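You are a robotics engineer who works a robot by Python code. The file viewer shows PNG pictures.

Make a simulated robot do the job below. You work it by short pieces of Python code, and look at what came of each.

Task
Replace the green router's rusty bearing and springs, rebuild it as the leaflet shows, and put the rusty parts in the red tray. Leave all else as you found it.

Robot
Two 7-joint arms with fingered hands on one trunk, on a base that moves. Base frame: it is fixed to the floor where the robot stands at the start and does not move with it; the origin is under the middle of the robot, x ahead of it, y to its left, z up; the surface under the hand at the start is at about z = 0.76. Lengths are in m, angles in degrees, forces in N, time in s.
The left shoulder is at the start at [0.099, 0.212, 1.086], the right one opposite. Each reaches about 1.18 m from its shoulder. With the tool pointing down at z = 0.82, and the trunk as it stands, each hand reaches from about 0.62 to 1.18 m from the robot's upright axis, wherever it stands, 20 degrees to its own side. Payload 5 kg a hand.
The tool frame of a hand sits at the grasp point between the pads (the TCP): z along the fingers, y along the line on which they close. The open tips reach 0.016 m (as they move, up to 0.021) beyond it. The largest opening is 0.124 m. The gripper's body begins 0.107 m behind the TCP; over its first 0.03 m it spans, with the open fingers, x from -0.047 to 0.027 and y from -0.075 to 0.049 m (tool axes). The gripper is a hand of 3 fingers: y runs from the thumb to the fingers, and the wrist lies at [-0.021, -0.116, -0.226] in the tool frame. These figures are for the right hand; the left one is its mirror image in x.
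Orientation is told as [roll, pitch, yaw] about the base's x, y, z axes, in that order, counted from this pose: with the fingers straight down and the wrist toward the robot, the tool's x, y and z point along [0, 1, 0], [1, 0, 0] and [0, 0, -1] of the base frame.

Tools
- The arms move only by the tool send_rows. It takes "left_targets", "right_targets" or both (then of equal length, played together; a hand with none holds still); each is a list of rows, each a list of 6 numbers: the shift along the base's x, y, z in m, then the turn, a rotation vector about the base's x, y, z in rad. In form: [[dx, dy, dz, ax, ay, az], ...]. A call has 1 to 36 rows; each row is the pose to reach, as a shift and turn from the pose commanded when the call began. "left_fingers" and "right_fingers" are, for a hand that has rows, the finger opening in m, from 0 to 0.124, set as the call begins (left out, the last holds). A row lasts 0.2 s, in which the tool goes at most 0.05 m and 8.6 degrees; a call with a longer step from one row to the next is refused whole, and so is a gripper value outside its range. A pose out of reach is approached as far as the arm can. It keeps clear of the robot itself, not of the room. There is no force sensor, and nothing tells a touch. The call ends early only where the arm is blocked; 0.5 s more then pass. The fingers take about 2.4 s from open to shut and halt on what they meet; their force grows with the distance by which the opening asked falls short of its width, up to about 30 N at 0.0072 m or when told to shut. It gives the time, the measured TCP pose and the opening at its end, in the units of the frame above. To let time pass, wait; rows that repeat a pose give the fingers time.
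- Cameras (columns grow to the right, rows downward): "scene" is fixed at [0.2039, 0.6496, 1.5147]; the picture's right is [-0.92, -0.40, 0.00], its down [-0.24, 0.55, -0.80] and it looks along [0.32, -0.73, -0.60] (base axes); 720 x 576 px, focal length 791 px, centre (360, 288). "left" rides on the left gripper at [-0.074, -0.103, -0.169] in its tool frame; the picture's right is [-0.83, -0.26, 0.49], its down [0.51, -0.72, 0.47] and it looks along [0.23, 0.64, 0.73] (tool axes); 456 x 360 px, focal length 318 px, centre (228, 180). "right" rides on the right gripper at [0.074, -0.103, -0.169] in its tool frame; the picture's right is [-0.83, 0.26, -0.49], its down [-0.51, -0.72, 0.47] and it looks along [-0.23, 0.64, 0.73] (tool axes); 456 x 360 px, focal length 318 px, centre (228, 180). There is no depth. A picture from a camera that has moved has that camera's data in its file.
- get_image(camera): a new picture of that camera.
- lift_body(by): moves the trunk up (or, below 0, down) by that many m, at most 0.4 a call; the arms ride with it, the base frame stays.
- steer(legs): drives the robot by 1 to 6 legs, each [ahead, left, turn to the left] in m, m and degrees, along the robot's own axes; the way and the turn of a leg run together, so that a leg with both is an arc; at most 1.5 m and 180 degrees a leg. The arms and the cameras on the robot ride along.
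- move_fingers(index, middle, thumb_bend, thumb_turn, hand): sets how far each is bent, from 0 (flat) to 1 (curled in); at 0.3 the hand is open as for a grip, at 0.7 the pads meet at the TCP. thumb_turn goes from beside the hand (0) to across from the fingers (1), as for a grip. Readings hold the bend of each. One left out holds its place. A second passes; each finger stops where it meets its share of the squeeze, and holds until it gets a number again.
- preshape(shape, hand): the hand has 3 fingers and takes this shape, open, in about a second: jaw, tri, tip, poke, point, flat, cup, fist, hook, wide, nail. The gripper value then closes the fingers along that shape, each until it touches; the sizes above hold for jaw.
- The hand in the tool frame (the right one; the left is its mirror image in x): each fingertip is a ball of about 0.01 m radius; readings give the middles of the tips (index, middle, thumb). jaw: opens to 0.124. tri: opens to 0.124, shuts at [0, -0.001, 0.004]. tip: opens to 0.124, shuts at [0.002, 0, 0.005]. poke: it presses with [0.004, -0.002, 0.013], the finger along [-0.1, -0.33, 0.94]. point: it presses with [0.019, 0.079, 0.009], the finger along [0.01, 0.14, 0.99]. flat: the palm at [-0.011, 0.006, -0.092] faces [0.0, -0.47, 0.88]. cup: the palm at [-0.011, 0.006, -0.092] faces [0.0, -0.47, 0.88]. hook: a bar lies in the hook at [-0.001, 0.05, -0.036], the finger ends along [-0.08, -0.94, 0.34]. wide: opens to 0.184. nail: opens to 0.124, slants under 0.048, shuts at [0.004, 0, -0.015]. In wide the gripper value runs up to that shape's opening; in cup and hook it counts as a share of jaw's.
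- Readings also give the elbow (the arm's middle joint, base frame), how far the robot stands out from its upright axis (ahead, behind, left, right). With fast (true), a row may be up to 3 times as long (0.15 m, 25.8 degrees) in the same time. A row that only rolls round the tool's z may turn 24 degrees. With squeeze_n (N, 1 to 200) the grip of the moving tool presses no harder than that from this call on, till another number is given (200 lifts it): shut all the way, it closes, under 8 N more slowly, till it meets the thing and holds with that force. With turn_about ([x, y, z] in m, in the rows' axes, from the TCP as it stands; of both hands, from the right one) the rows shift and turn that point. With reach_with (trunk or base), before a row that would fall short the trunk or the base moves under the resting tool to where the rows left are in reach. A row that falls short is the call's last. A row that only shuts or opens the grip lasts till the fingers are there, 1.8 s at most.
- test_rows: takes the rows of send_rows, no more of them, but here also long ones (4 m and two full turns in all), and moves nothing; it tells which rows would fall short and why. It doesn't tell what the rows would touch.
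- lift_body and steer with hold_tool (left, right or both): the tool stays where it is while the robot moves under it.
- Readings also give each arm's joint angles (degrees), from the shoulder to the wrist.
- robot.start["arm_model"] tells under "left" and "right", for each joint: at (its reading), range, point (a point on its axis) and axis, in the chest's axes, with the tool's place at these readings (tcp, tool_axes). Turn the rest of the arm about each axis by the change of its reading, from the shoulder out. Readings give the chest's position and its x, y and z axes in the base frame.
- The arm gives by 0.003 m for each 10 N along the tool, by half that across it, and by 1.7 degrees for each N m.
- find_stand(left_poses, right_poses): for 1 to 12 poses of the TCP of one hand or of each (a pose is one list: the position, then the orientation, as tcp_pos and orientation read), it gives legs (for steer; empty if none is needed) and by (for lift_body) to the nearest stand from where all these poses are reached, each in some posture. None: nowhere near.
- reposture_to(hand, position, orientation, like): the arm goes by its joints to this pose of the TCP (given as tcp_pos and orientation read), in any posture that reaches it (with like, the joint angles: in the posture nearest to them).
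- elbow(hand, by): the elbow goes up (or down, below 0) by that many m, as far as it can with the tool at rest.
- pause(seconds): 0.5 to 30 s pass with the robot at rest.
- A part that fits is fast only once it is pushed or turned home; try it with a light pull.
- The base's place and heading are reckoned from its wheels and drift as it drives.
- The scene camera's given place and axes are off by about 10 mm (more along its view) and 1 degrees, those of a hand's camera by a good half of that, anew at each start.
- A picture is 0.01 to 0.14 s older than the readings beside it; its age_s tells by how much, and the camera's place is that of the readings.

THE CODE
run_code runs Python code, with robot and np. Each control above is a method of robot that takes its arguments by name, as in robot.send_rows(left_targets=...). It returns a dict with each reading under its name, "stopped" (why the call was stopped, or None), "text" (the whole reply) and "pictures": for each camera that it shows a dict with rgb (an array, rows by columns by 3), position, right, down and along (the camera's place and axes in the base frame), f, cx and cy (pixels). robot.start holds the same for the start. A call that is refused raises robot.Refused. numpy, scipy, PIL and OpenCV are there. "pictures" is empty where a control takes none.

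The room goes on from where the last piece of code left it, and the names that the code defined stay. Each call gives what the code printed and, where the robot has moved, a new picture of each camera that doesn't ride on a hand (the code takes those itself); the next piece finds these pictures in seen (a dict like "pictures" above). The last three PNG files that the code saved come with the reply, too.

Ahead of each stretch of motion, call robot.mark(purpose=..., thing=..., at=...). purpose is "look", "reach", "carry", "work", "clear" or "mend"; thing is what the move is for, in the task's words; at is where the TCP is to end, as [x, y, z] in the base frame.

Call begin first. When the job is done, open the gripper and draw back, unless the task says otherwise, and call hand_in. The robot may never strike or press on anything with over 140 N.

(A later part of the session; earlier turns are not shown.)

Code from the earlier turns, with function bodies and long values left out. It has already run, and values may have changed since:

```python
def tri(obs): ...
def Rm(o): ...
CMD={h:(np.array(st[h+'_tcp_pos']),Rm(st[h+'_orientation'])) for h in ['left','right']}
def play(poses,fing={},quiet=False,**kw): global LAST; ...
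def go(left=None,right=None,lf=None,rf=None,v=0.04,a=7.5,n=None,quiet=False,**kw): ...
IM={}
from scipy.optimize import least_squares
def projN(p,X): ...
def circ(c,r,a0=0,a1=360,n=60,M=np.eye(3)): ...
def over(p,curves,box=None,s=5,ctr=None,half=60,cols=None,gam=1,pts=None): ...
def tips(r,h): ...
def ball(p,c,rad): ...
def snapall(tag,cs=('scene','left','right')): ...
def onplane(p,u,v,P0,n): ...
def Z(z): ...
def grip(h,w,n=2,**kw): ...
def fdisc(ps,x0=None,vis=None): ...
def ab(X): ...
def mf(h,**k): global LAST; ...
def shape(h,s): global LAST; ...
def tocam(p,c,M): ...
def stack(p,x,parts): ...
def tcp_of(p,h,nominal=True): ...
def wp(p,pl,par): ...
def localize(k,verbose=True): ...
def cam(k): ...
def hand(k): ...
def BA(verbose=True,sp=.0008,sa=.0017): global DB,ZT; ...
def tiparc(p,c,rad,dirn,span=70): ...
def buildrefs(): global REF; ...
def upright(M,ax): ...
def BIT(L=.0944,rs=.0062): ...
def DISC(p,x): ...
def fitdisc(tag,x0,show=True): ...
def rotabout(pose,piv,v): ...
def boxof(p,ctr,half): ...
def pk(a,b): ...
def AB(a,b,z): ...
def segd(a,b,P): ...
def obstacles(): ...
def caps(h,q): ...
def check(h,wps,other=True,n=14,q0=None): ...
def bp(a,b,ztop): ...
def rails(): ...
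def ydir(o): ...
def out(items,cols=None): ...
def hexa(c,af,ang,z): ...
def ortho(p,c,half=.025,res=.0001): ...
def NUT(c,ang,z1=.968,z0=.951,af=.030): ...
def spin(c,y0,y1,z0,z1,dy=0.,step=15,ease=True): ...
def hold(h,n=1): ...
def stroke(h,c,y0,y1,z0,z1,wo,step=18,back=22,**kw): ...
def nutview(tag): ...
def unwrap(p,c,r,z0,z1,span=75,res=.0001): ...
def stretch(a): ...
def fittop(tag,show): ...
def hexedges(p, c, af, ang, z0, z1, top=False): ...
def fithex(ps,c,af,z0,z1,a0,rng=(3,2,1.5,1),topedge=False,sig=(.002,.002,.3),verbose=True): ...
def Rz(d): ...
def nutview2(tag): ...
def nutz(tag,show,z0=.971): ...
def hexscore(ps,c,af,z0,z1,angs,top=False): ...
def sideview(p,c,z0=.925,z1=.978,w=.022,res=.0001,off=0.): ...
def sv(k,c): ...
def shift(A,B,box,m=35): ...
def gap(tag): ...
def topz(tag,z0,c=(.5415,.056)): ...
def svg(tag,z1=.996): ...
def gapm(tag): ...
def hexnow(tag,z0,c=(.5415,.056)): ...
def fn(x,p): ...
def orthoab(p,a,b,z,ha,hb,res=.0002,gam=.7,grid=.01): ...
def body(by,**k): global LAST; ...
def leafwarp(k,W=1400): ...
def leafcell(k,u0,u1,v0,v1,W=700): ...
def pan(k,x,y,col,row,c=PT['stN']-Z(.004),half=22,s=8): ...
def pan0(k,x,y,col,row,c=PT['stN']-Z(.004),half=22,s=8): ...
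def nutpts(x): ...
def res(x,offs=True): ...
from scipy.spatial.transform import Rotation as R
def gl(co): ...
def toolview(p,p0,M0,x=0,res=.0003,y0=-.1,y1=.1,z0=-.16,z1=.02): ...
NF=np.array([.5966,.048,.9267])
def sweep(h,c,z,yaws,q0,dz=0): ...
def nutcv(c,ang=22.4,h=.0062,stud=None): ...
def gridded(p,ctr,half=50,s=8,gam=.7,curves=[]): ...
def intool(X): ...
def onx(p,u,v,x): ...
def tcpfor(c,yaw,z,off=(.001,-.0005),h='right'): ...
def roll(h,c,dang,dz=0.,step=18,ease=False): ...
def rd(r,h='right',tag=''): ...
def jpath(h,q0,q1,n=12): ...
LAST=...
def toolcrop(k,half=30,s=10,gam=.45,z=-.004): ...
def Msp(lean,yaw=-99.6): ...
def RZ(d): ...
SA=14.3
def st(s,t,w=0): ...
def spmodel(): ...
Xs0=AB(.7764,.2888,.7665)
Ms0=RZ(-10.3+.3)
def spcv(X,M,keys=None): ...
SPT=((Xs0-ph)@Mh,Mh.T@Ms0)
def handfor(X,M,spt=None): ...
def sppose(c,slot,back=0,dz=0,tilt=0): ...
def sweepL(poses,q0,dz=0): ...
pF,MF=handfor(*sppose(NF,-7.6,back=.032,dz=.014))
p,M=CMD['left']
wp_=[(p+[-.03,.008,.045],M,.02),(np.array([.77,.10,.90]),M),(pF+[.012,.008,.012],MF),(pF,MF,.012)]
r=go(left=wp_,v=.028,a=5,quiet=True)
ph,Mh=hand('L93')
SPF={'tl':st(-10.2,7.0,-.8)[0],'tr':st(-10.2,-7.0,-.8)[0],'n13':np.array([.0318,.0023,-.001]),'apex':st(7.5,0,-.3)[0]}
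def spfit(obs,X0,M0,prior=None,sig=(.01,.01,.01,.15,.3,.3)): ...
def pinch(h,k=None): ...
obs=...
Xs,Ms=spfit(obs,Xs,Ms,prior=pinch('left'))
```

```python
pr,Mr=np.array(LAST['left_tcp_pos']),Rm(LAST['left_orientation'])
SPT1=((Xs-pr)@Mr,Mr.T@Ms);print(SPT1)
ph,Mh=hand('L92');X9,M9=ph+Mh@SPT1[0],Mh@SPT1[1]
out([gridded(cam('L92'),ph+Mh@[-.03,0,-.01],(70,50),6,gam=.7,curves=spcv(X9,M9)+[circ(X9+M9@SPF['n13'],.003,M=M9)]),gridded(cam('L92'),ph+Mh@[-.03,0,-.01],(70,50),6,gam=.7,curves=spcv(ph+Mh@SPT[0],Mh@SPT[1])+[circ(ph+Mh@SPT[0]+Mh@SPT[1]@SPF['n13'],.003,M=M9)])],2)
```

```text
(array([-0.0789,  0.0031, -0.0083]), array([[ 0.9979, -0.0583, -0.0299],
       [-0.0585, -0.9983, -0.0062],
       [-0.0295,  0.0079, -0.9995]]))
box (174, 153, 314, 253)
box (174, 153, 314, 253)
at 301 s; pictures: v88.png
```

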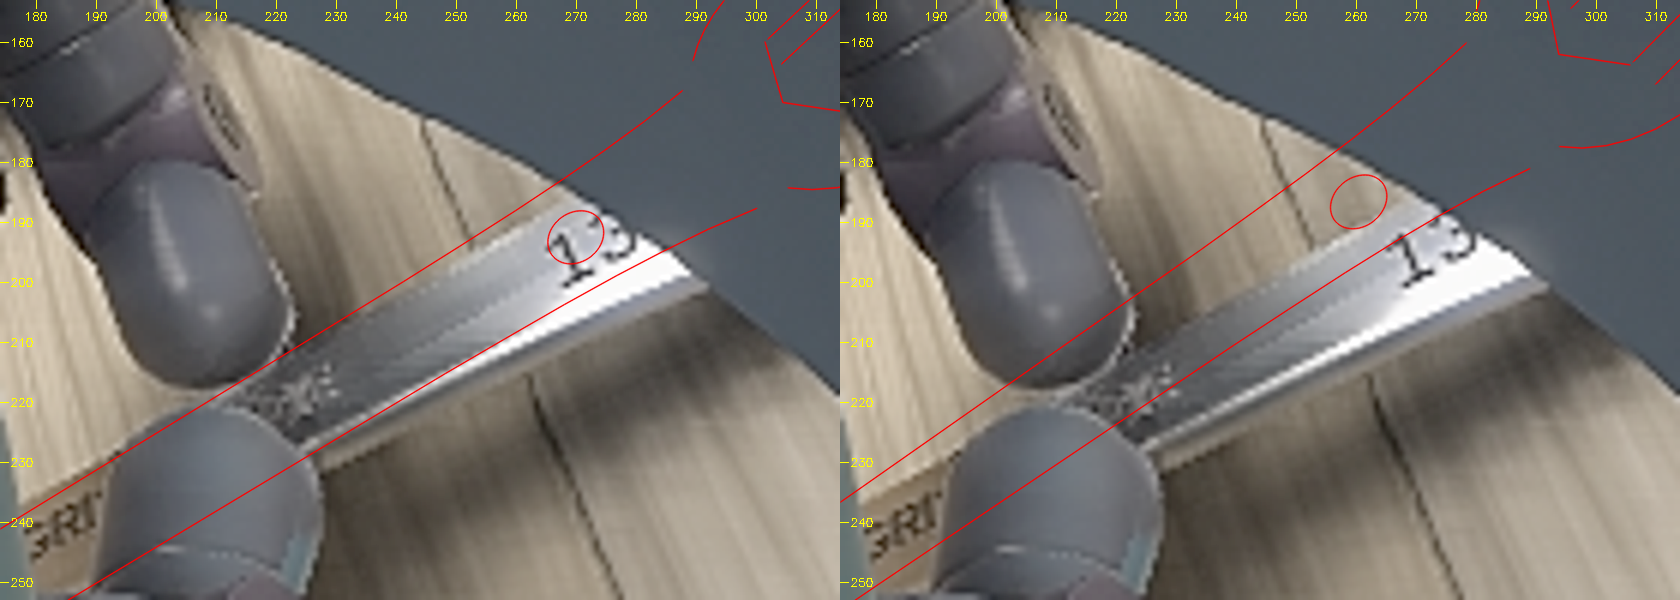

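```python
robot.mark(purpose='carry',thing='spanner to the far nut',at=[float(x) for x in CMD['left'][0]])
r=body(.1,hold_tool='both');print(r['left_elbow'])
NF=np.array([.5964,.0485,.9267])
snapall(94)
pr,Mr=np.array(LAST['left_tcp_pos']),Rm(LAST['left_orientation']);Xs,Ms=pr+Mr@SPT1[0],Mr@SPT1[1]
out([over(cam(k),nutcv(NF,22.4,stud=.9312),ctr=NF,half=18,s=10,gam=.7) for k in['R36','R44','L28','R94']],4)
out([over(cam('S94'),spcv(Xs,Ms),ctr=Xs,half=(90,70),s=4,gam=.6),over(cam('R94'),spcv(Xs,Ms),ctr=Xs,half=(90,70),s=4,gam=.7),over(cam('L94'),spcv(Xs,Ms),box=(0,0,456,360),s=1),cam('S94')['rgb']],2)
```

```text
left moved [ 0.0009 -0.0002  0.    ]
right moved [ 0.0015  0.0002 -0.0014]
t 303.3 stopped: None
left [0.7012, 0.0186, 0.9309] [8.0, 0.3, -111.4] w 0.0038 q [109.6, 22.8, -48.9, 77.7, 95.7, -95.4, -62.2] err [-1.2  1.1  1.2]
right [0.4903, -0.0747, 1.03] [0.1, -20.1, 65.0] w 0.0248 q [125.5, 63.6, -70.2, 127.9, 100.5, -48.0, 1.0] err [0.3 0.3 0. ]
[-0.0346, 0.001, 1.0861] [0.801, -0.0003, -0.5987] [-0.264, 0.3] [[-0.006, 0.0101, -0.0141], [0.0132, -0.0042, -0.0619], [-0.0024, -0.0152, -0.0154]]
[0.4185, 0.371, 0.9637]
at 303 s; pictures: scene, v89.png, v90.png
```

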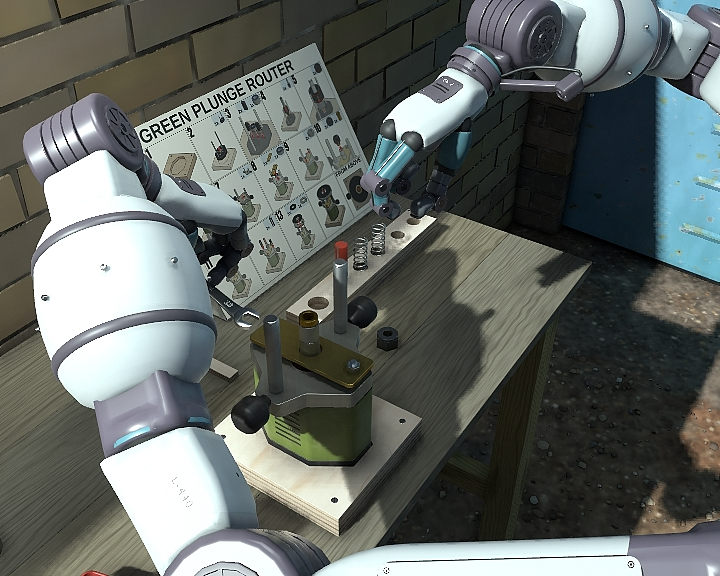

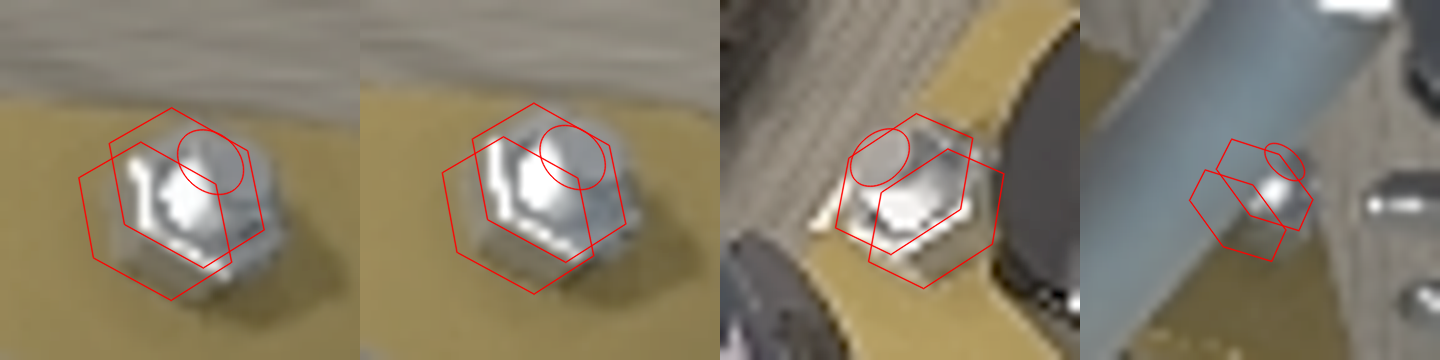

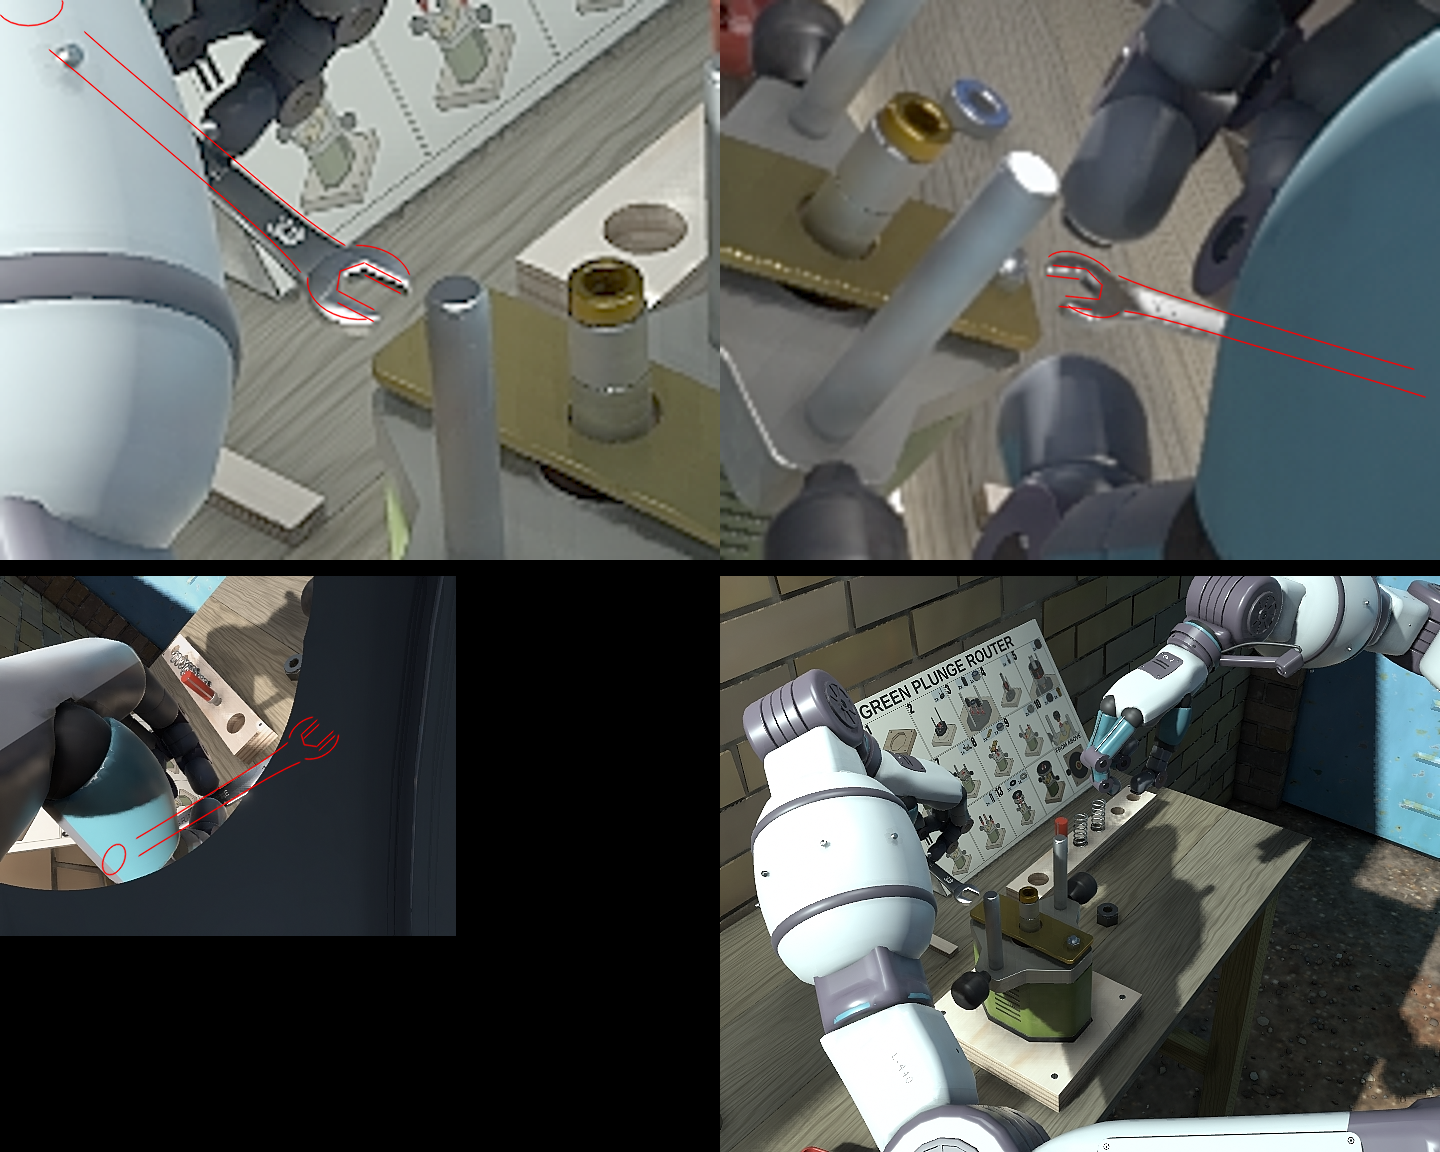

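```python
def rrect(x,z=None,n=10,full=False,dz=0.):
    cx,cy,zt,yaw,Lh,Wh=x[:6];rc=.006;M=RZ(np.degrees(yaw));o=[];t=np.linspace(-1,1,n)
    for s in(1,-1):
        o.append(np.c_[t*(Lh-rc),s*Wh+0*t,0*t]);o.append(np.c_[s*Lh+0*t,t*(Wh-rc),0*t])
    if full:
        for sx,sy,a0 in((1,1,0),(-1,1,90),(-1,-1,180),(1,-1,270)): o.append(circ([sx*(Lh-rc),sy*(Wh-rc),0],rc,a0,a0+90,8))
    return [np.array([cx,cy,zt+dz])+c@M.T for c in o]
xp=np.array([.5391,.0568,.9207,np.radians(-8.3),.0725,.025])
out([orthoab(cam(k),*ab(np.array([.5391,.0568,0]))[:2],.9207,.085,.04,res=.0002,gam=.7) for k in['S94','R94','R87','S44']],4)
out([over(cam(k),rrect(xp,full=True),ctr=xp[:3],half=(85,55),s=5,gam=.7) for k in['S94','R94','R79','R83']],2)
```

```text
at 303 s; pictures: v91.png, v92.png
```

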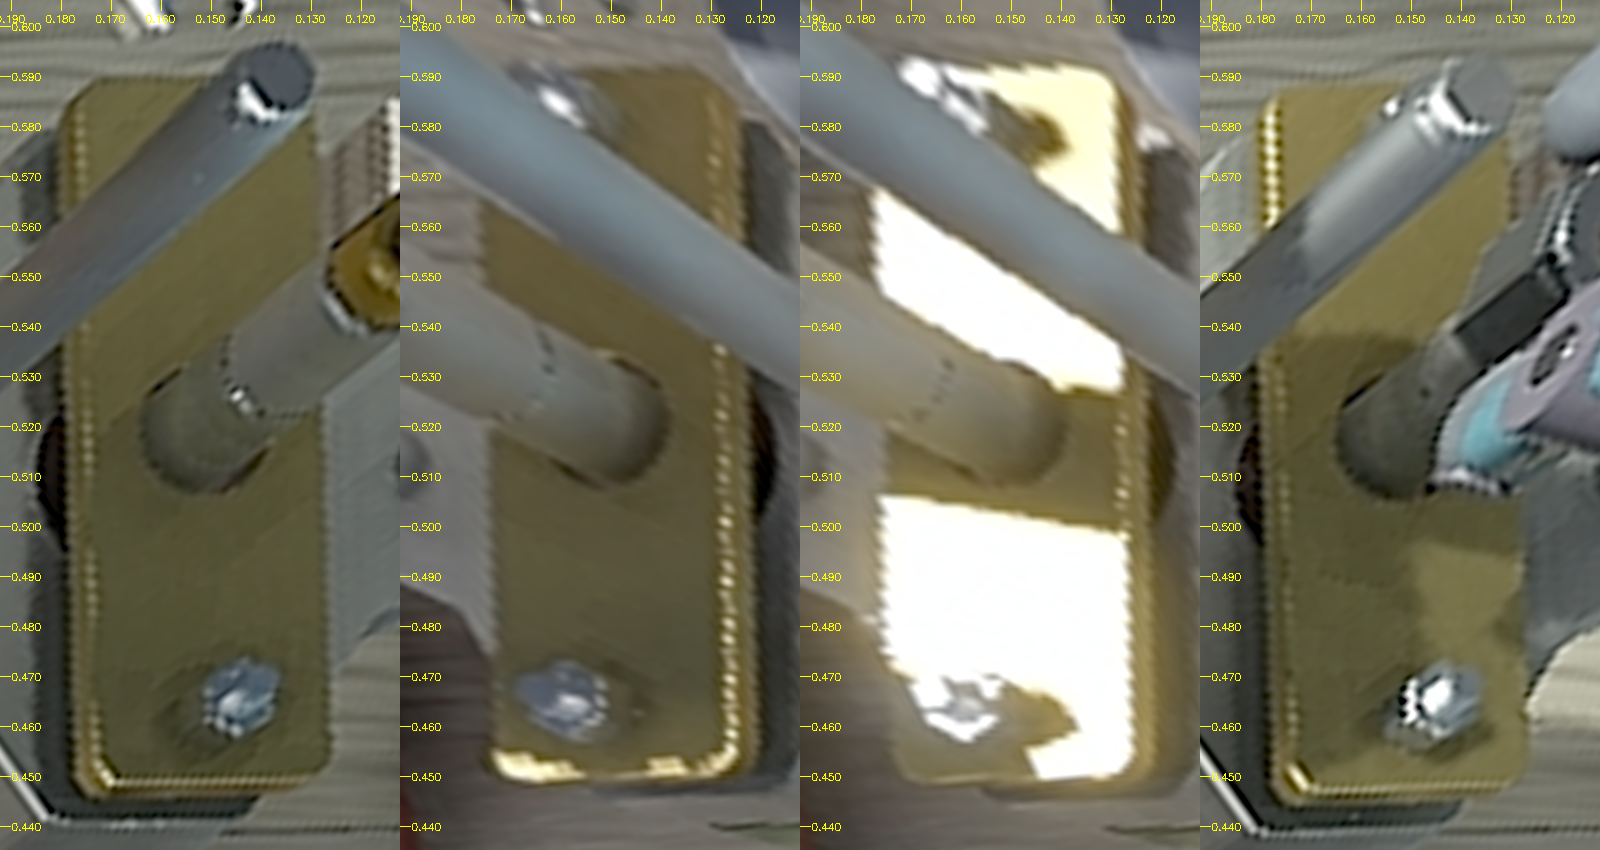

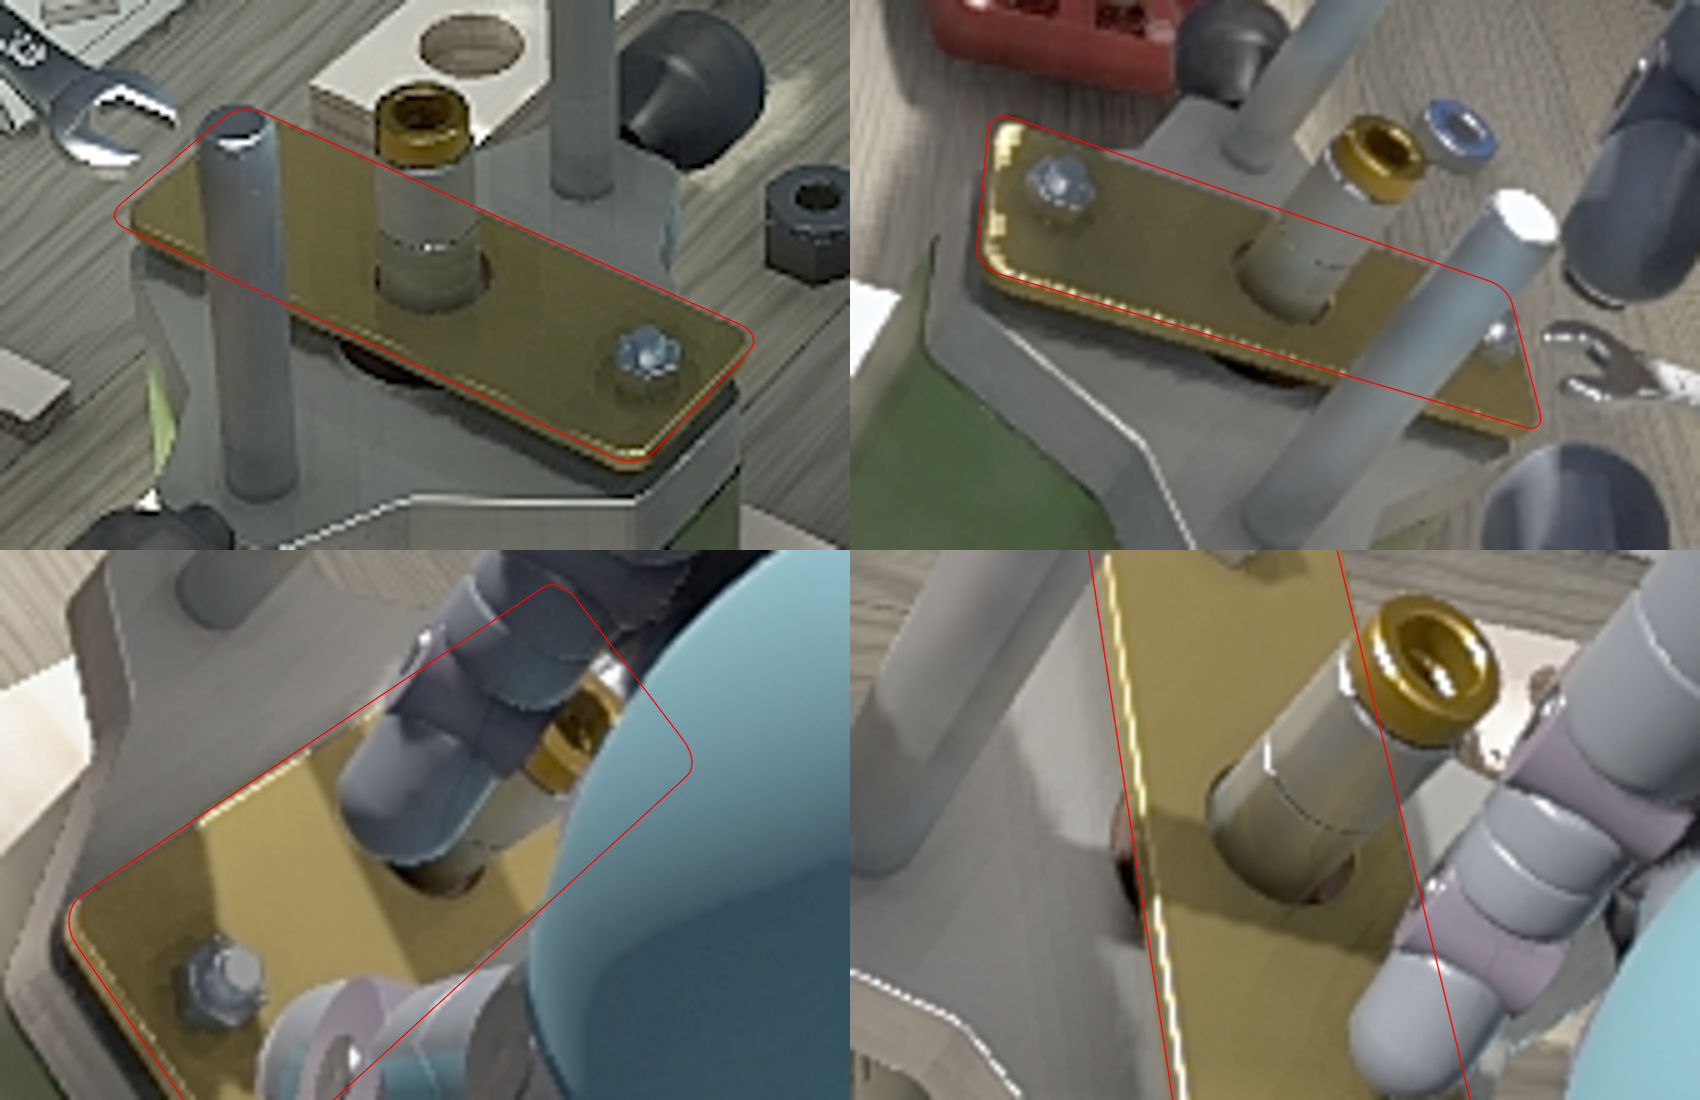

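```python
NF=np.array([.5958,.0478,.9267]);SPT=SPT1
def spnow():
    pr,Mr=np.array(LAST['left_tcp_pos']),Rm(LAST['left_orientation']);return pr+Mr@SPT[0],Mr@SPT[1]
def sprel(c,X=None,M=None):
    if X is None: X,M=spnow()
    e=R.from_matrix(M).as_euler('xyz',degrees=True);d=(X-np.r_[c[:2],.9207+.0057])@RZ(e[2]+SA)
    print('jaw: back,side,up mm',(d*1e3).round(1),'slot az',round(e[2]+SA,1),'roll,pitch',e[:2].round(1));return d,e
def lerr(h='left'): return np.array(LAST[h+'_tcp_pos'])-CMD[h][0]
pF,MF=handfor(*sppose(NF,-7.6,back=.018,dz=.003))
check('left',[(pF,MF)])
r=go(left=[(pF+Z(.004)-lerr(),MF),(pF-lerr(),MF,.004)],v=.01,a=4,quiet=True);rd(r,'left');print(r['left_joint angles']);sprel(NF)
snapall(95,('scene','right'));Xs,Ms=spnow()
out([gridded(cam('S95'),Xs,(45,38),9,gam=.55,curves=spcv(Xs,Ms)),gridded(cam('R95'),Xs,(40,34),10,gam=.7,curves=spcv(Xs,Ms)+nutcv(NF))],2)
```

```text
left ikerr 0.0 [123.  25. -75.  71. 117. -90. -66.] {'cols': (0.075, 'fore')}
 t 304.7 w 0.0038 [0.6863, 0.0147, 0.9189] [-1.7, 0.3, -115.0] err [-0.9  1.1  1.3] [-0.006, 0.0101, -0.0141] [-0.0024, -0.0152, -0.0154] None 
[111.0, 19.5, -50.8, 71.4, 99.3, -102.7, -61.6]
jaw: back,side,up mm [18.2 -0.4  3.1] slot az -7.3 roll,pitch [-0.1 -0. ]
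box (211, 280, 301, 356)
box (195, 192, 275, 260)
at 305 s; pictures: scene, v93.png
```

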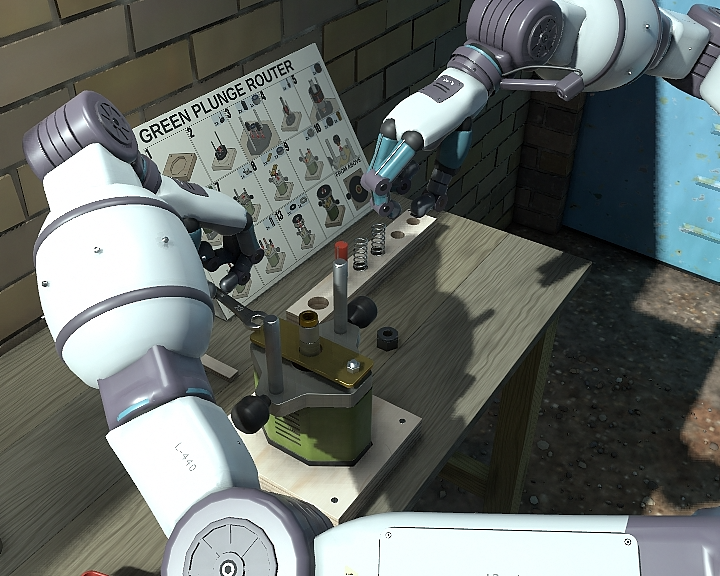

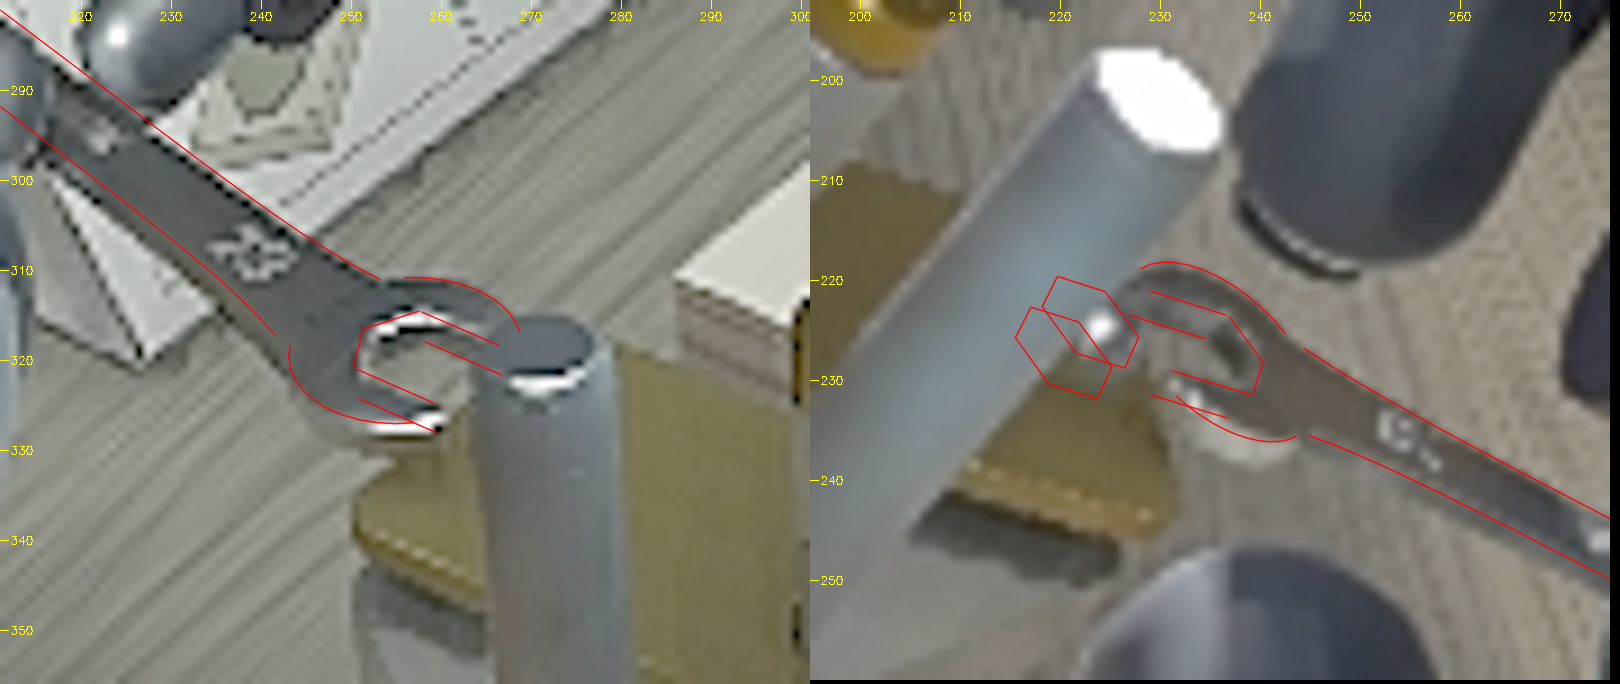

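```python
SPT=(SPT1[0]+[0,0,.0007],SPT1[1])
e=lerr()
p1,MF=handfor(*sppose(NF,-7.6,back=.012,dz=.0006));p2,_=handfor(*sppose(NF,-7.6,back=-.001,dz=.0005))
r=go(left=[(p1-e,MF),(p2-e,MF)],v=.0035,quiet=True);rd(r,'left');sprel(NF)
snapall(96,('scene','right'));Xs,Ms=spnow()
out([gridded(cam('S96'),Xs,(45,38),9,gam=.55,curves=spcv(Xs,Ms)),gridded(cam('R96'),Xs,(40,34),10,gam=.7,curves=spcv(Xs,Ms))],2)
```

```text
t 306.4 w 0.0041 [0.6662, 0.0158, 0.9183] [-1.8, 0.4, -114.9] err [-1.9 -0.4  2.6] [-0.006, 0.0103, -0.0141] [-0.0014, -0.0152, -0.0162] None 
jaw: back,side,up mm [-2.  -2.1  1.9] slot az -7.2 roll,pitch [0.1 0.1]
box (226, 286, 316, 362)
box (182, 189, 262, 257)
at 306 s; pictures: scene, v94.png
```

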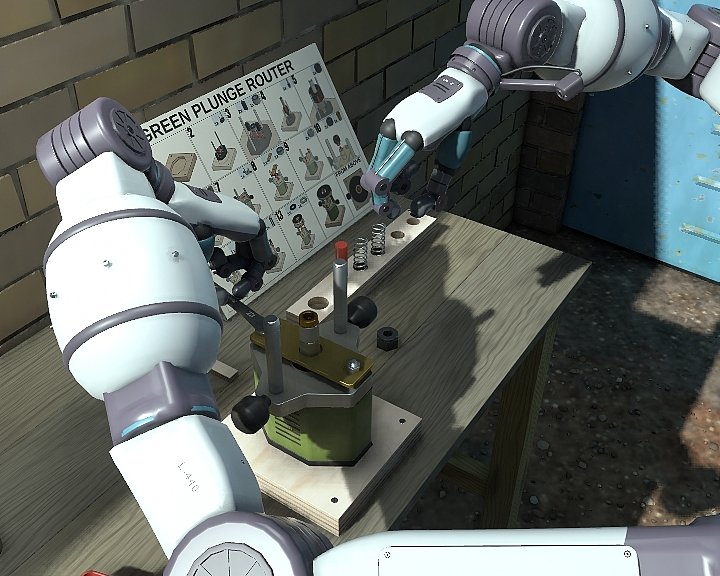

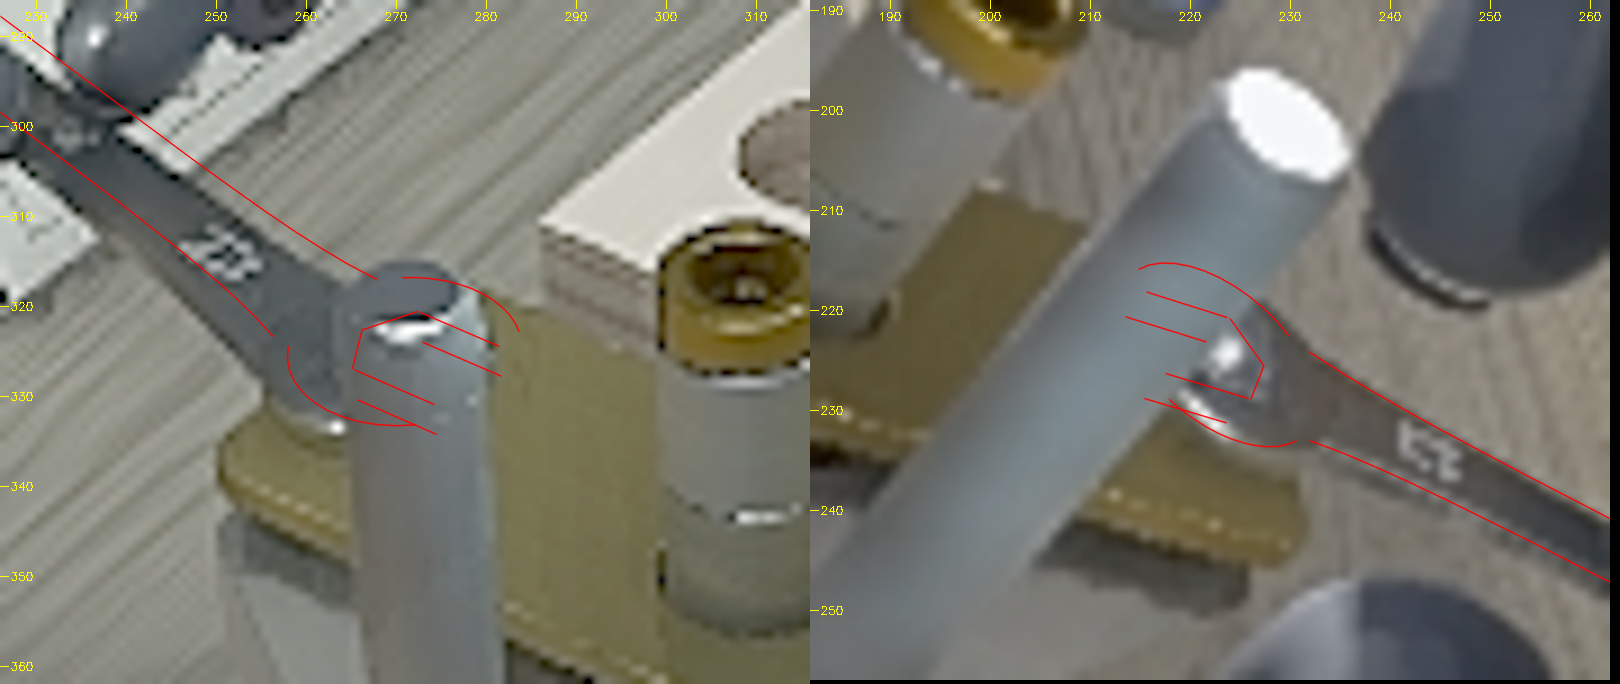

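```python
robot.mark(purpose='work',thing='far nut of the bearing plate',at=[.672,.085,.918])
X_,M_=spnow();p,M=CMD['left']
caxF=NF-np.array([-.001,.001,0])*0
def arc(h,c,dang,step=4,dz=0.,shift=np.zeros(3)):
    o=roll(h,c,dang,dz=dz,step=step);n=len(o);return [(p+shift*(i+1)/n,M) for i,(p,M) in enumerate(o)]
cF=(p+M@SPT[0])+.001*RZ(-7.6)[:,0]      # commanded seat centre = the turning axis in command space
r=play({'left':arc('left',cF,16,dz=-.0005)},quiet=True);rd(r,'left');sprel(NF)
snapall(97,('scene','right'));Xs,Ms=spnow()
out([gridded(cam('S97'),Xs,(45,38),9,gam=.55,curves=spcv(Xs,Ms)),gridded(cam('R97'),Xs,(40,34),10,gam=.7,curves=spcv(Xs,Ms))],2)
```

```text
t 307.7 w 0.003 [0.6711, 0.0346, 0.9156] [-1.8, 0.2, -99.6] err [-2.7 -2.5  0.4] [-0.006, 0.0103, -0.0141] [-0.0023, -0.0106, -0.019] None 
jaw: back,side,up mm [-3.1 -2.8 -0.8] slot az 8.1 roll,pitch [-0.1  0.1]
box (227, 287, 317, 363)
box (182, 192, 262, 260)
at 308 s; pictures: scene, v95.png
```

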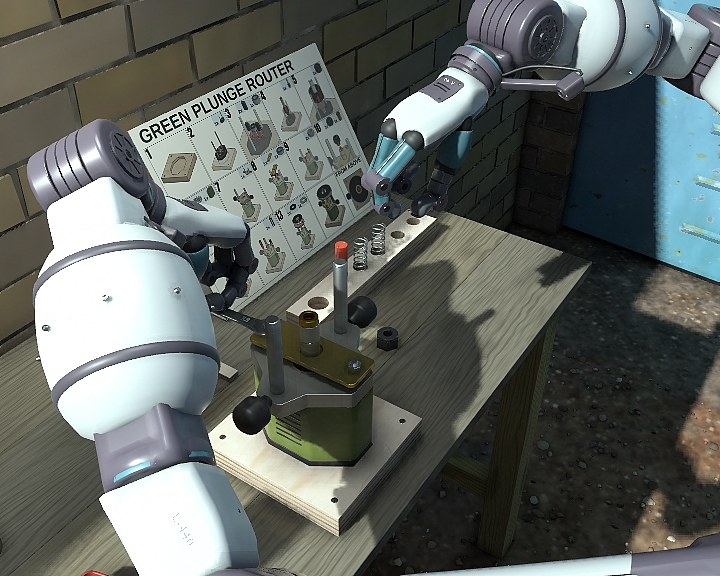

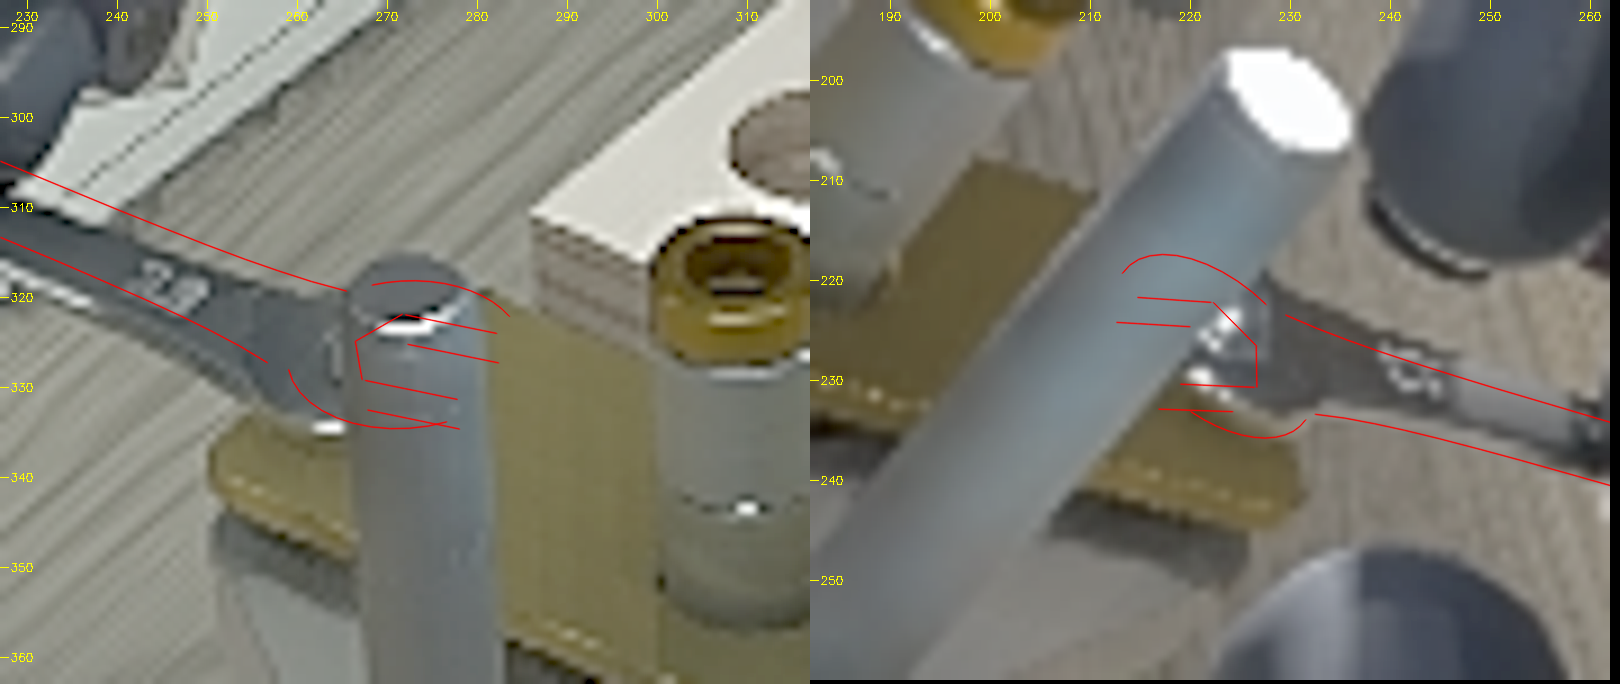

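```python
r=play({'left':arc('left',cF,24,shift=np.array([.001,.0005,0]))},quiet=True);rd(r,'left');sprel(NF)
snapall(98);Xs,Ms=spnow()
out([gridded(cam('S98'),Xs,(45,38),9,gam=.55,curves=spcv(Xs,Ms)),gridded(cam('R98'),Xs,(40,34),10,gam=.7,curves=spcv(Xs,Ms)),over(cam('L98'),spcv(Xs,Ms),box=(150,100,400,290),s=3,gam=.7)],2)
```

```text
t 309.8 w 0.0001 [0.6704, 0.0707, 0.9172] [-1.5, 0.0, -75.4] err [-1.7  0.9  2. ] [-0.007, 0.0044, -0.0151] [-0.0006, -0.0077, -0.0179] None 
jaw: back,side,up mm [-0.6  0.4  0.4] slot az 32.3 roll,pitch [-0.4 -0.2]
box (224, 288, 314, 364)
box (183, 190, 263, 258)
at 310 s; pictures: scene, v96.png
```

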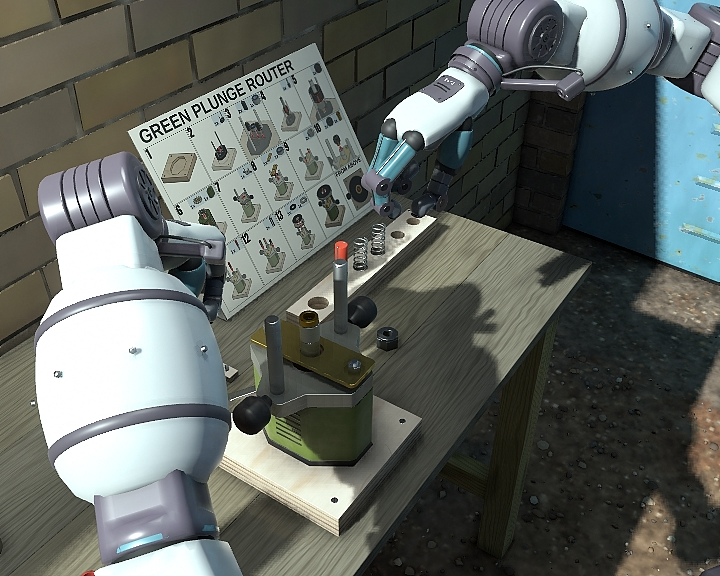

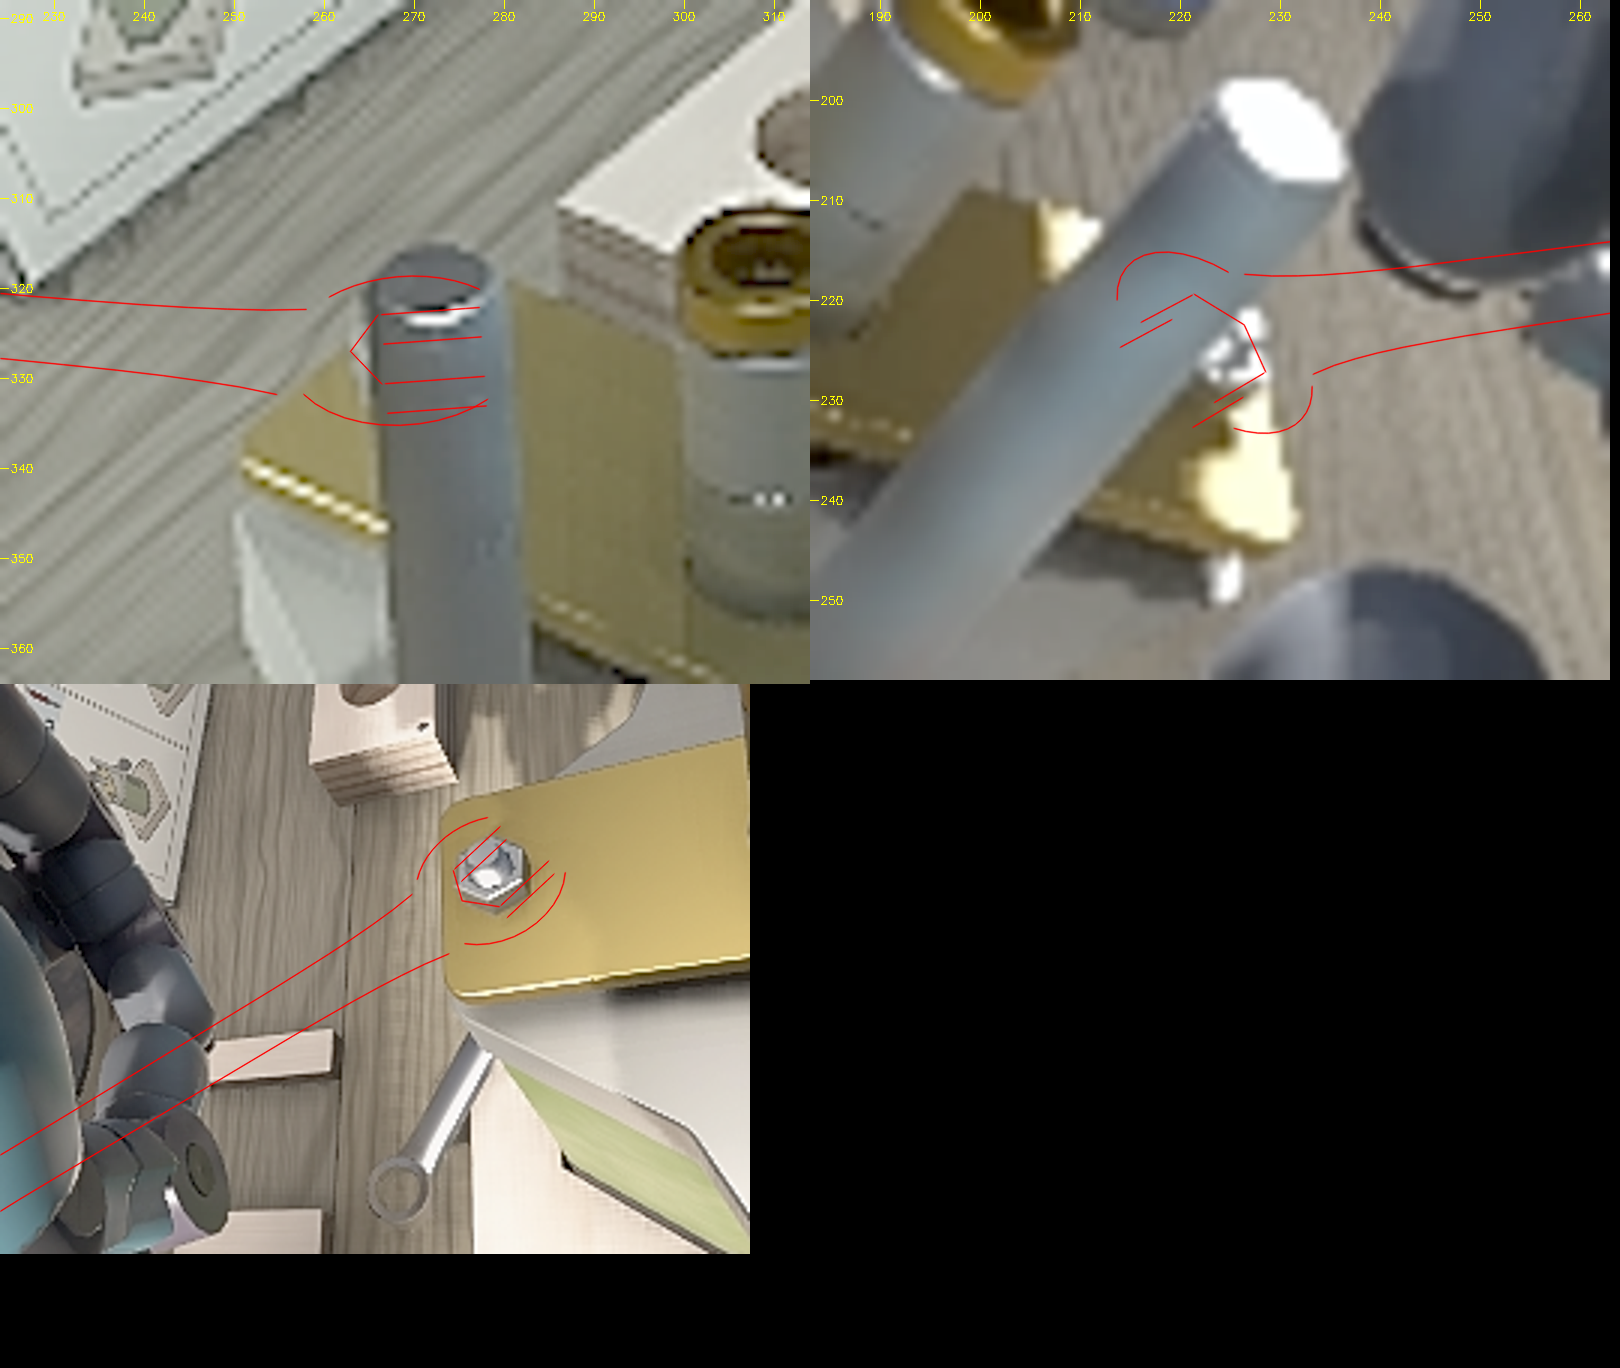

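```python
localize('L98');localize('R98')
out([over(cam('L98'),[],box=(0,0,456,360),s=3,gam=.9)])
out([over(cam('R98'),[],box=(0,0,456,360),s=2,gam=.8),cam('S98')['rgb']],2)
out([over(cam('L98'),nutcv(NF,a),ctr=NF,half=18,s=12,gam=.9) for a in(22.4,32,42)]+[over(cam('L98'),[],ctr=NF,half=18,s=12,gam=.9)],4)
```

```text
L98 58 dp [ 1.2  0.1 -0.1] [ 0.05 -0.05  0.01] sd [0.31 0.25 0.36]
R98 5 dp [0.  0.  0.3] [ 0.01 -0.03  0.04] sd [0.7  0.7  0.68]
at 310 s; pictures: v97.png, v98.png, v99.png
```

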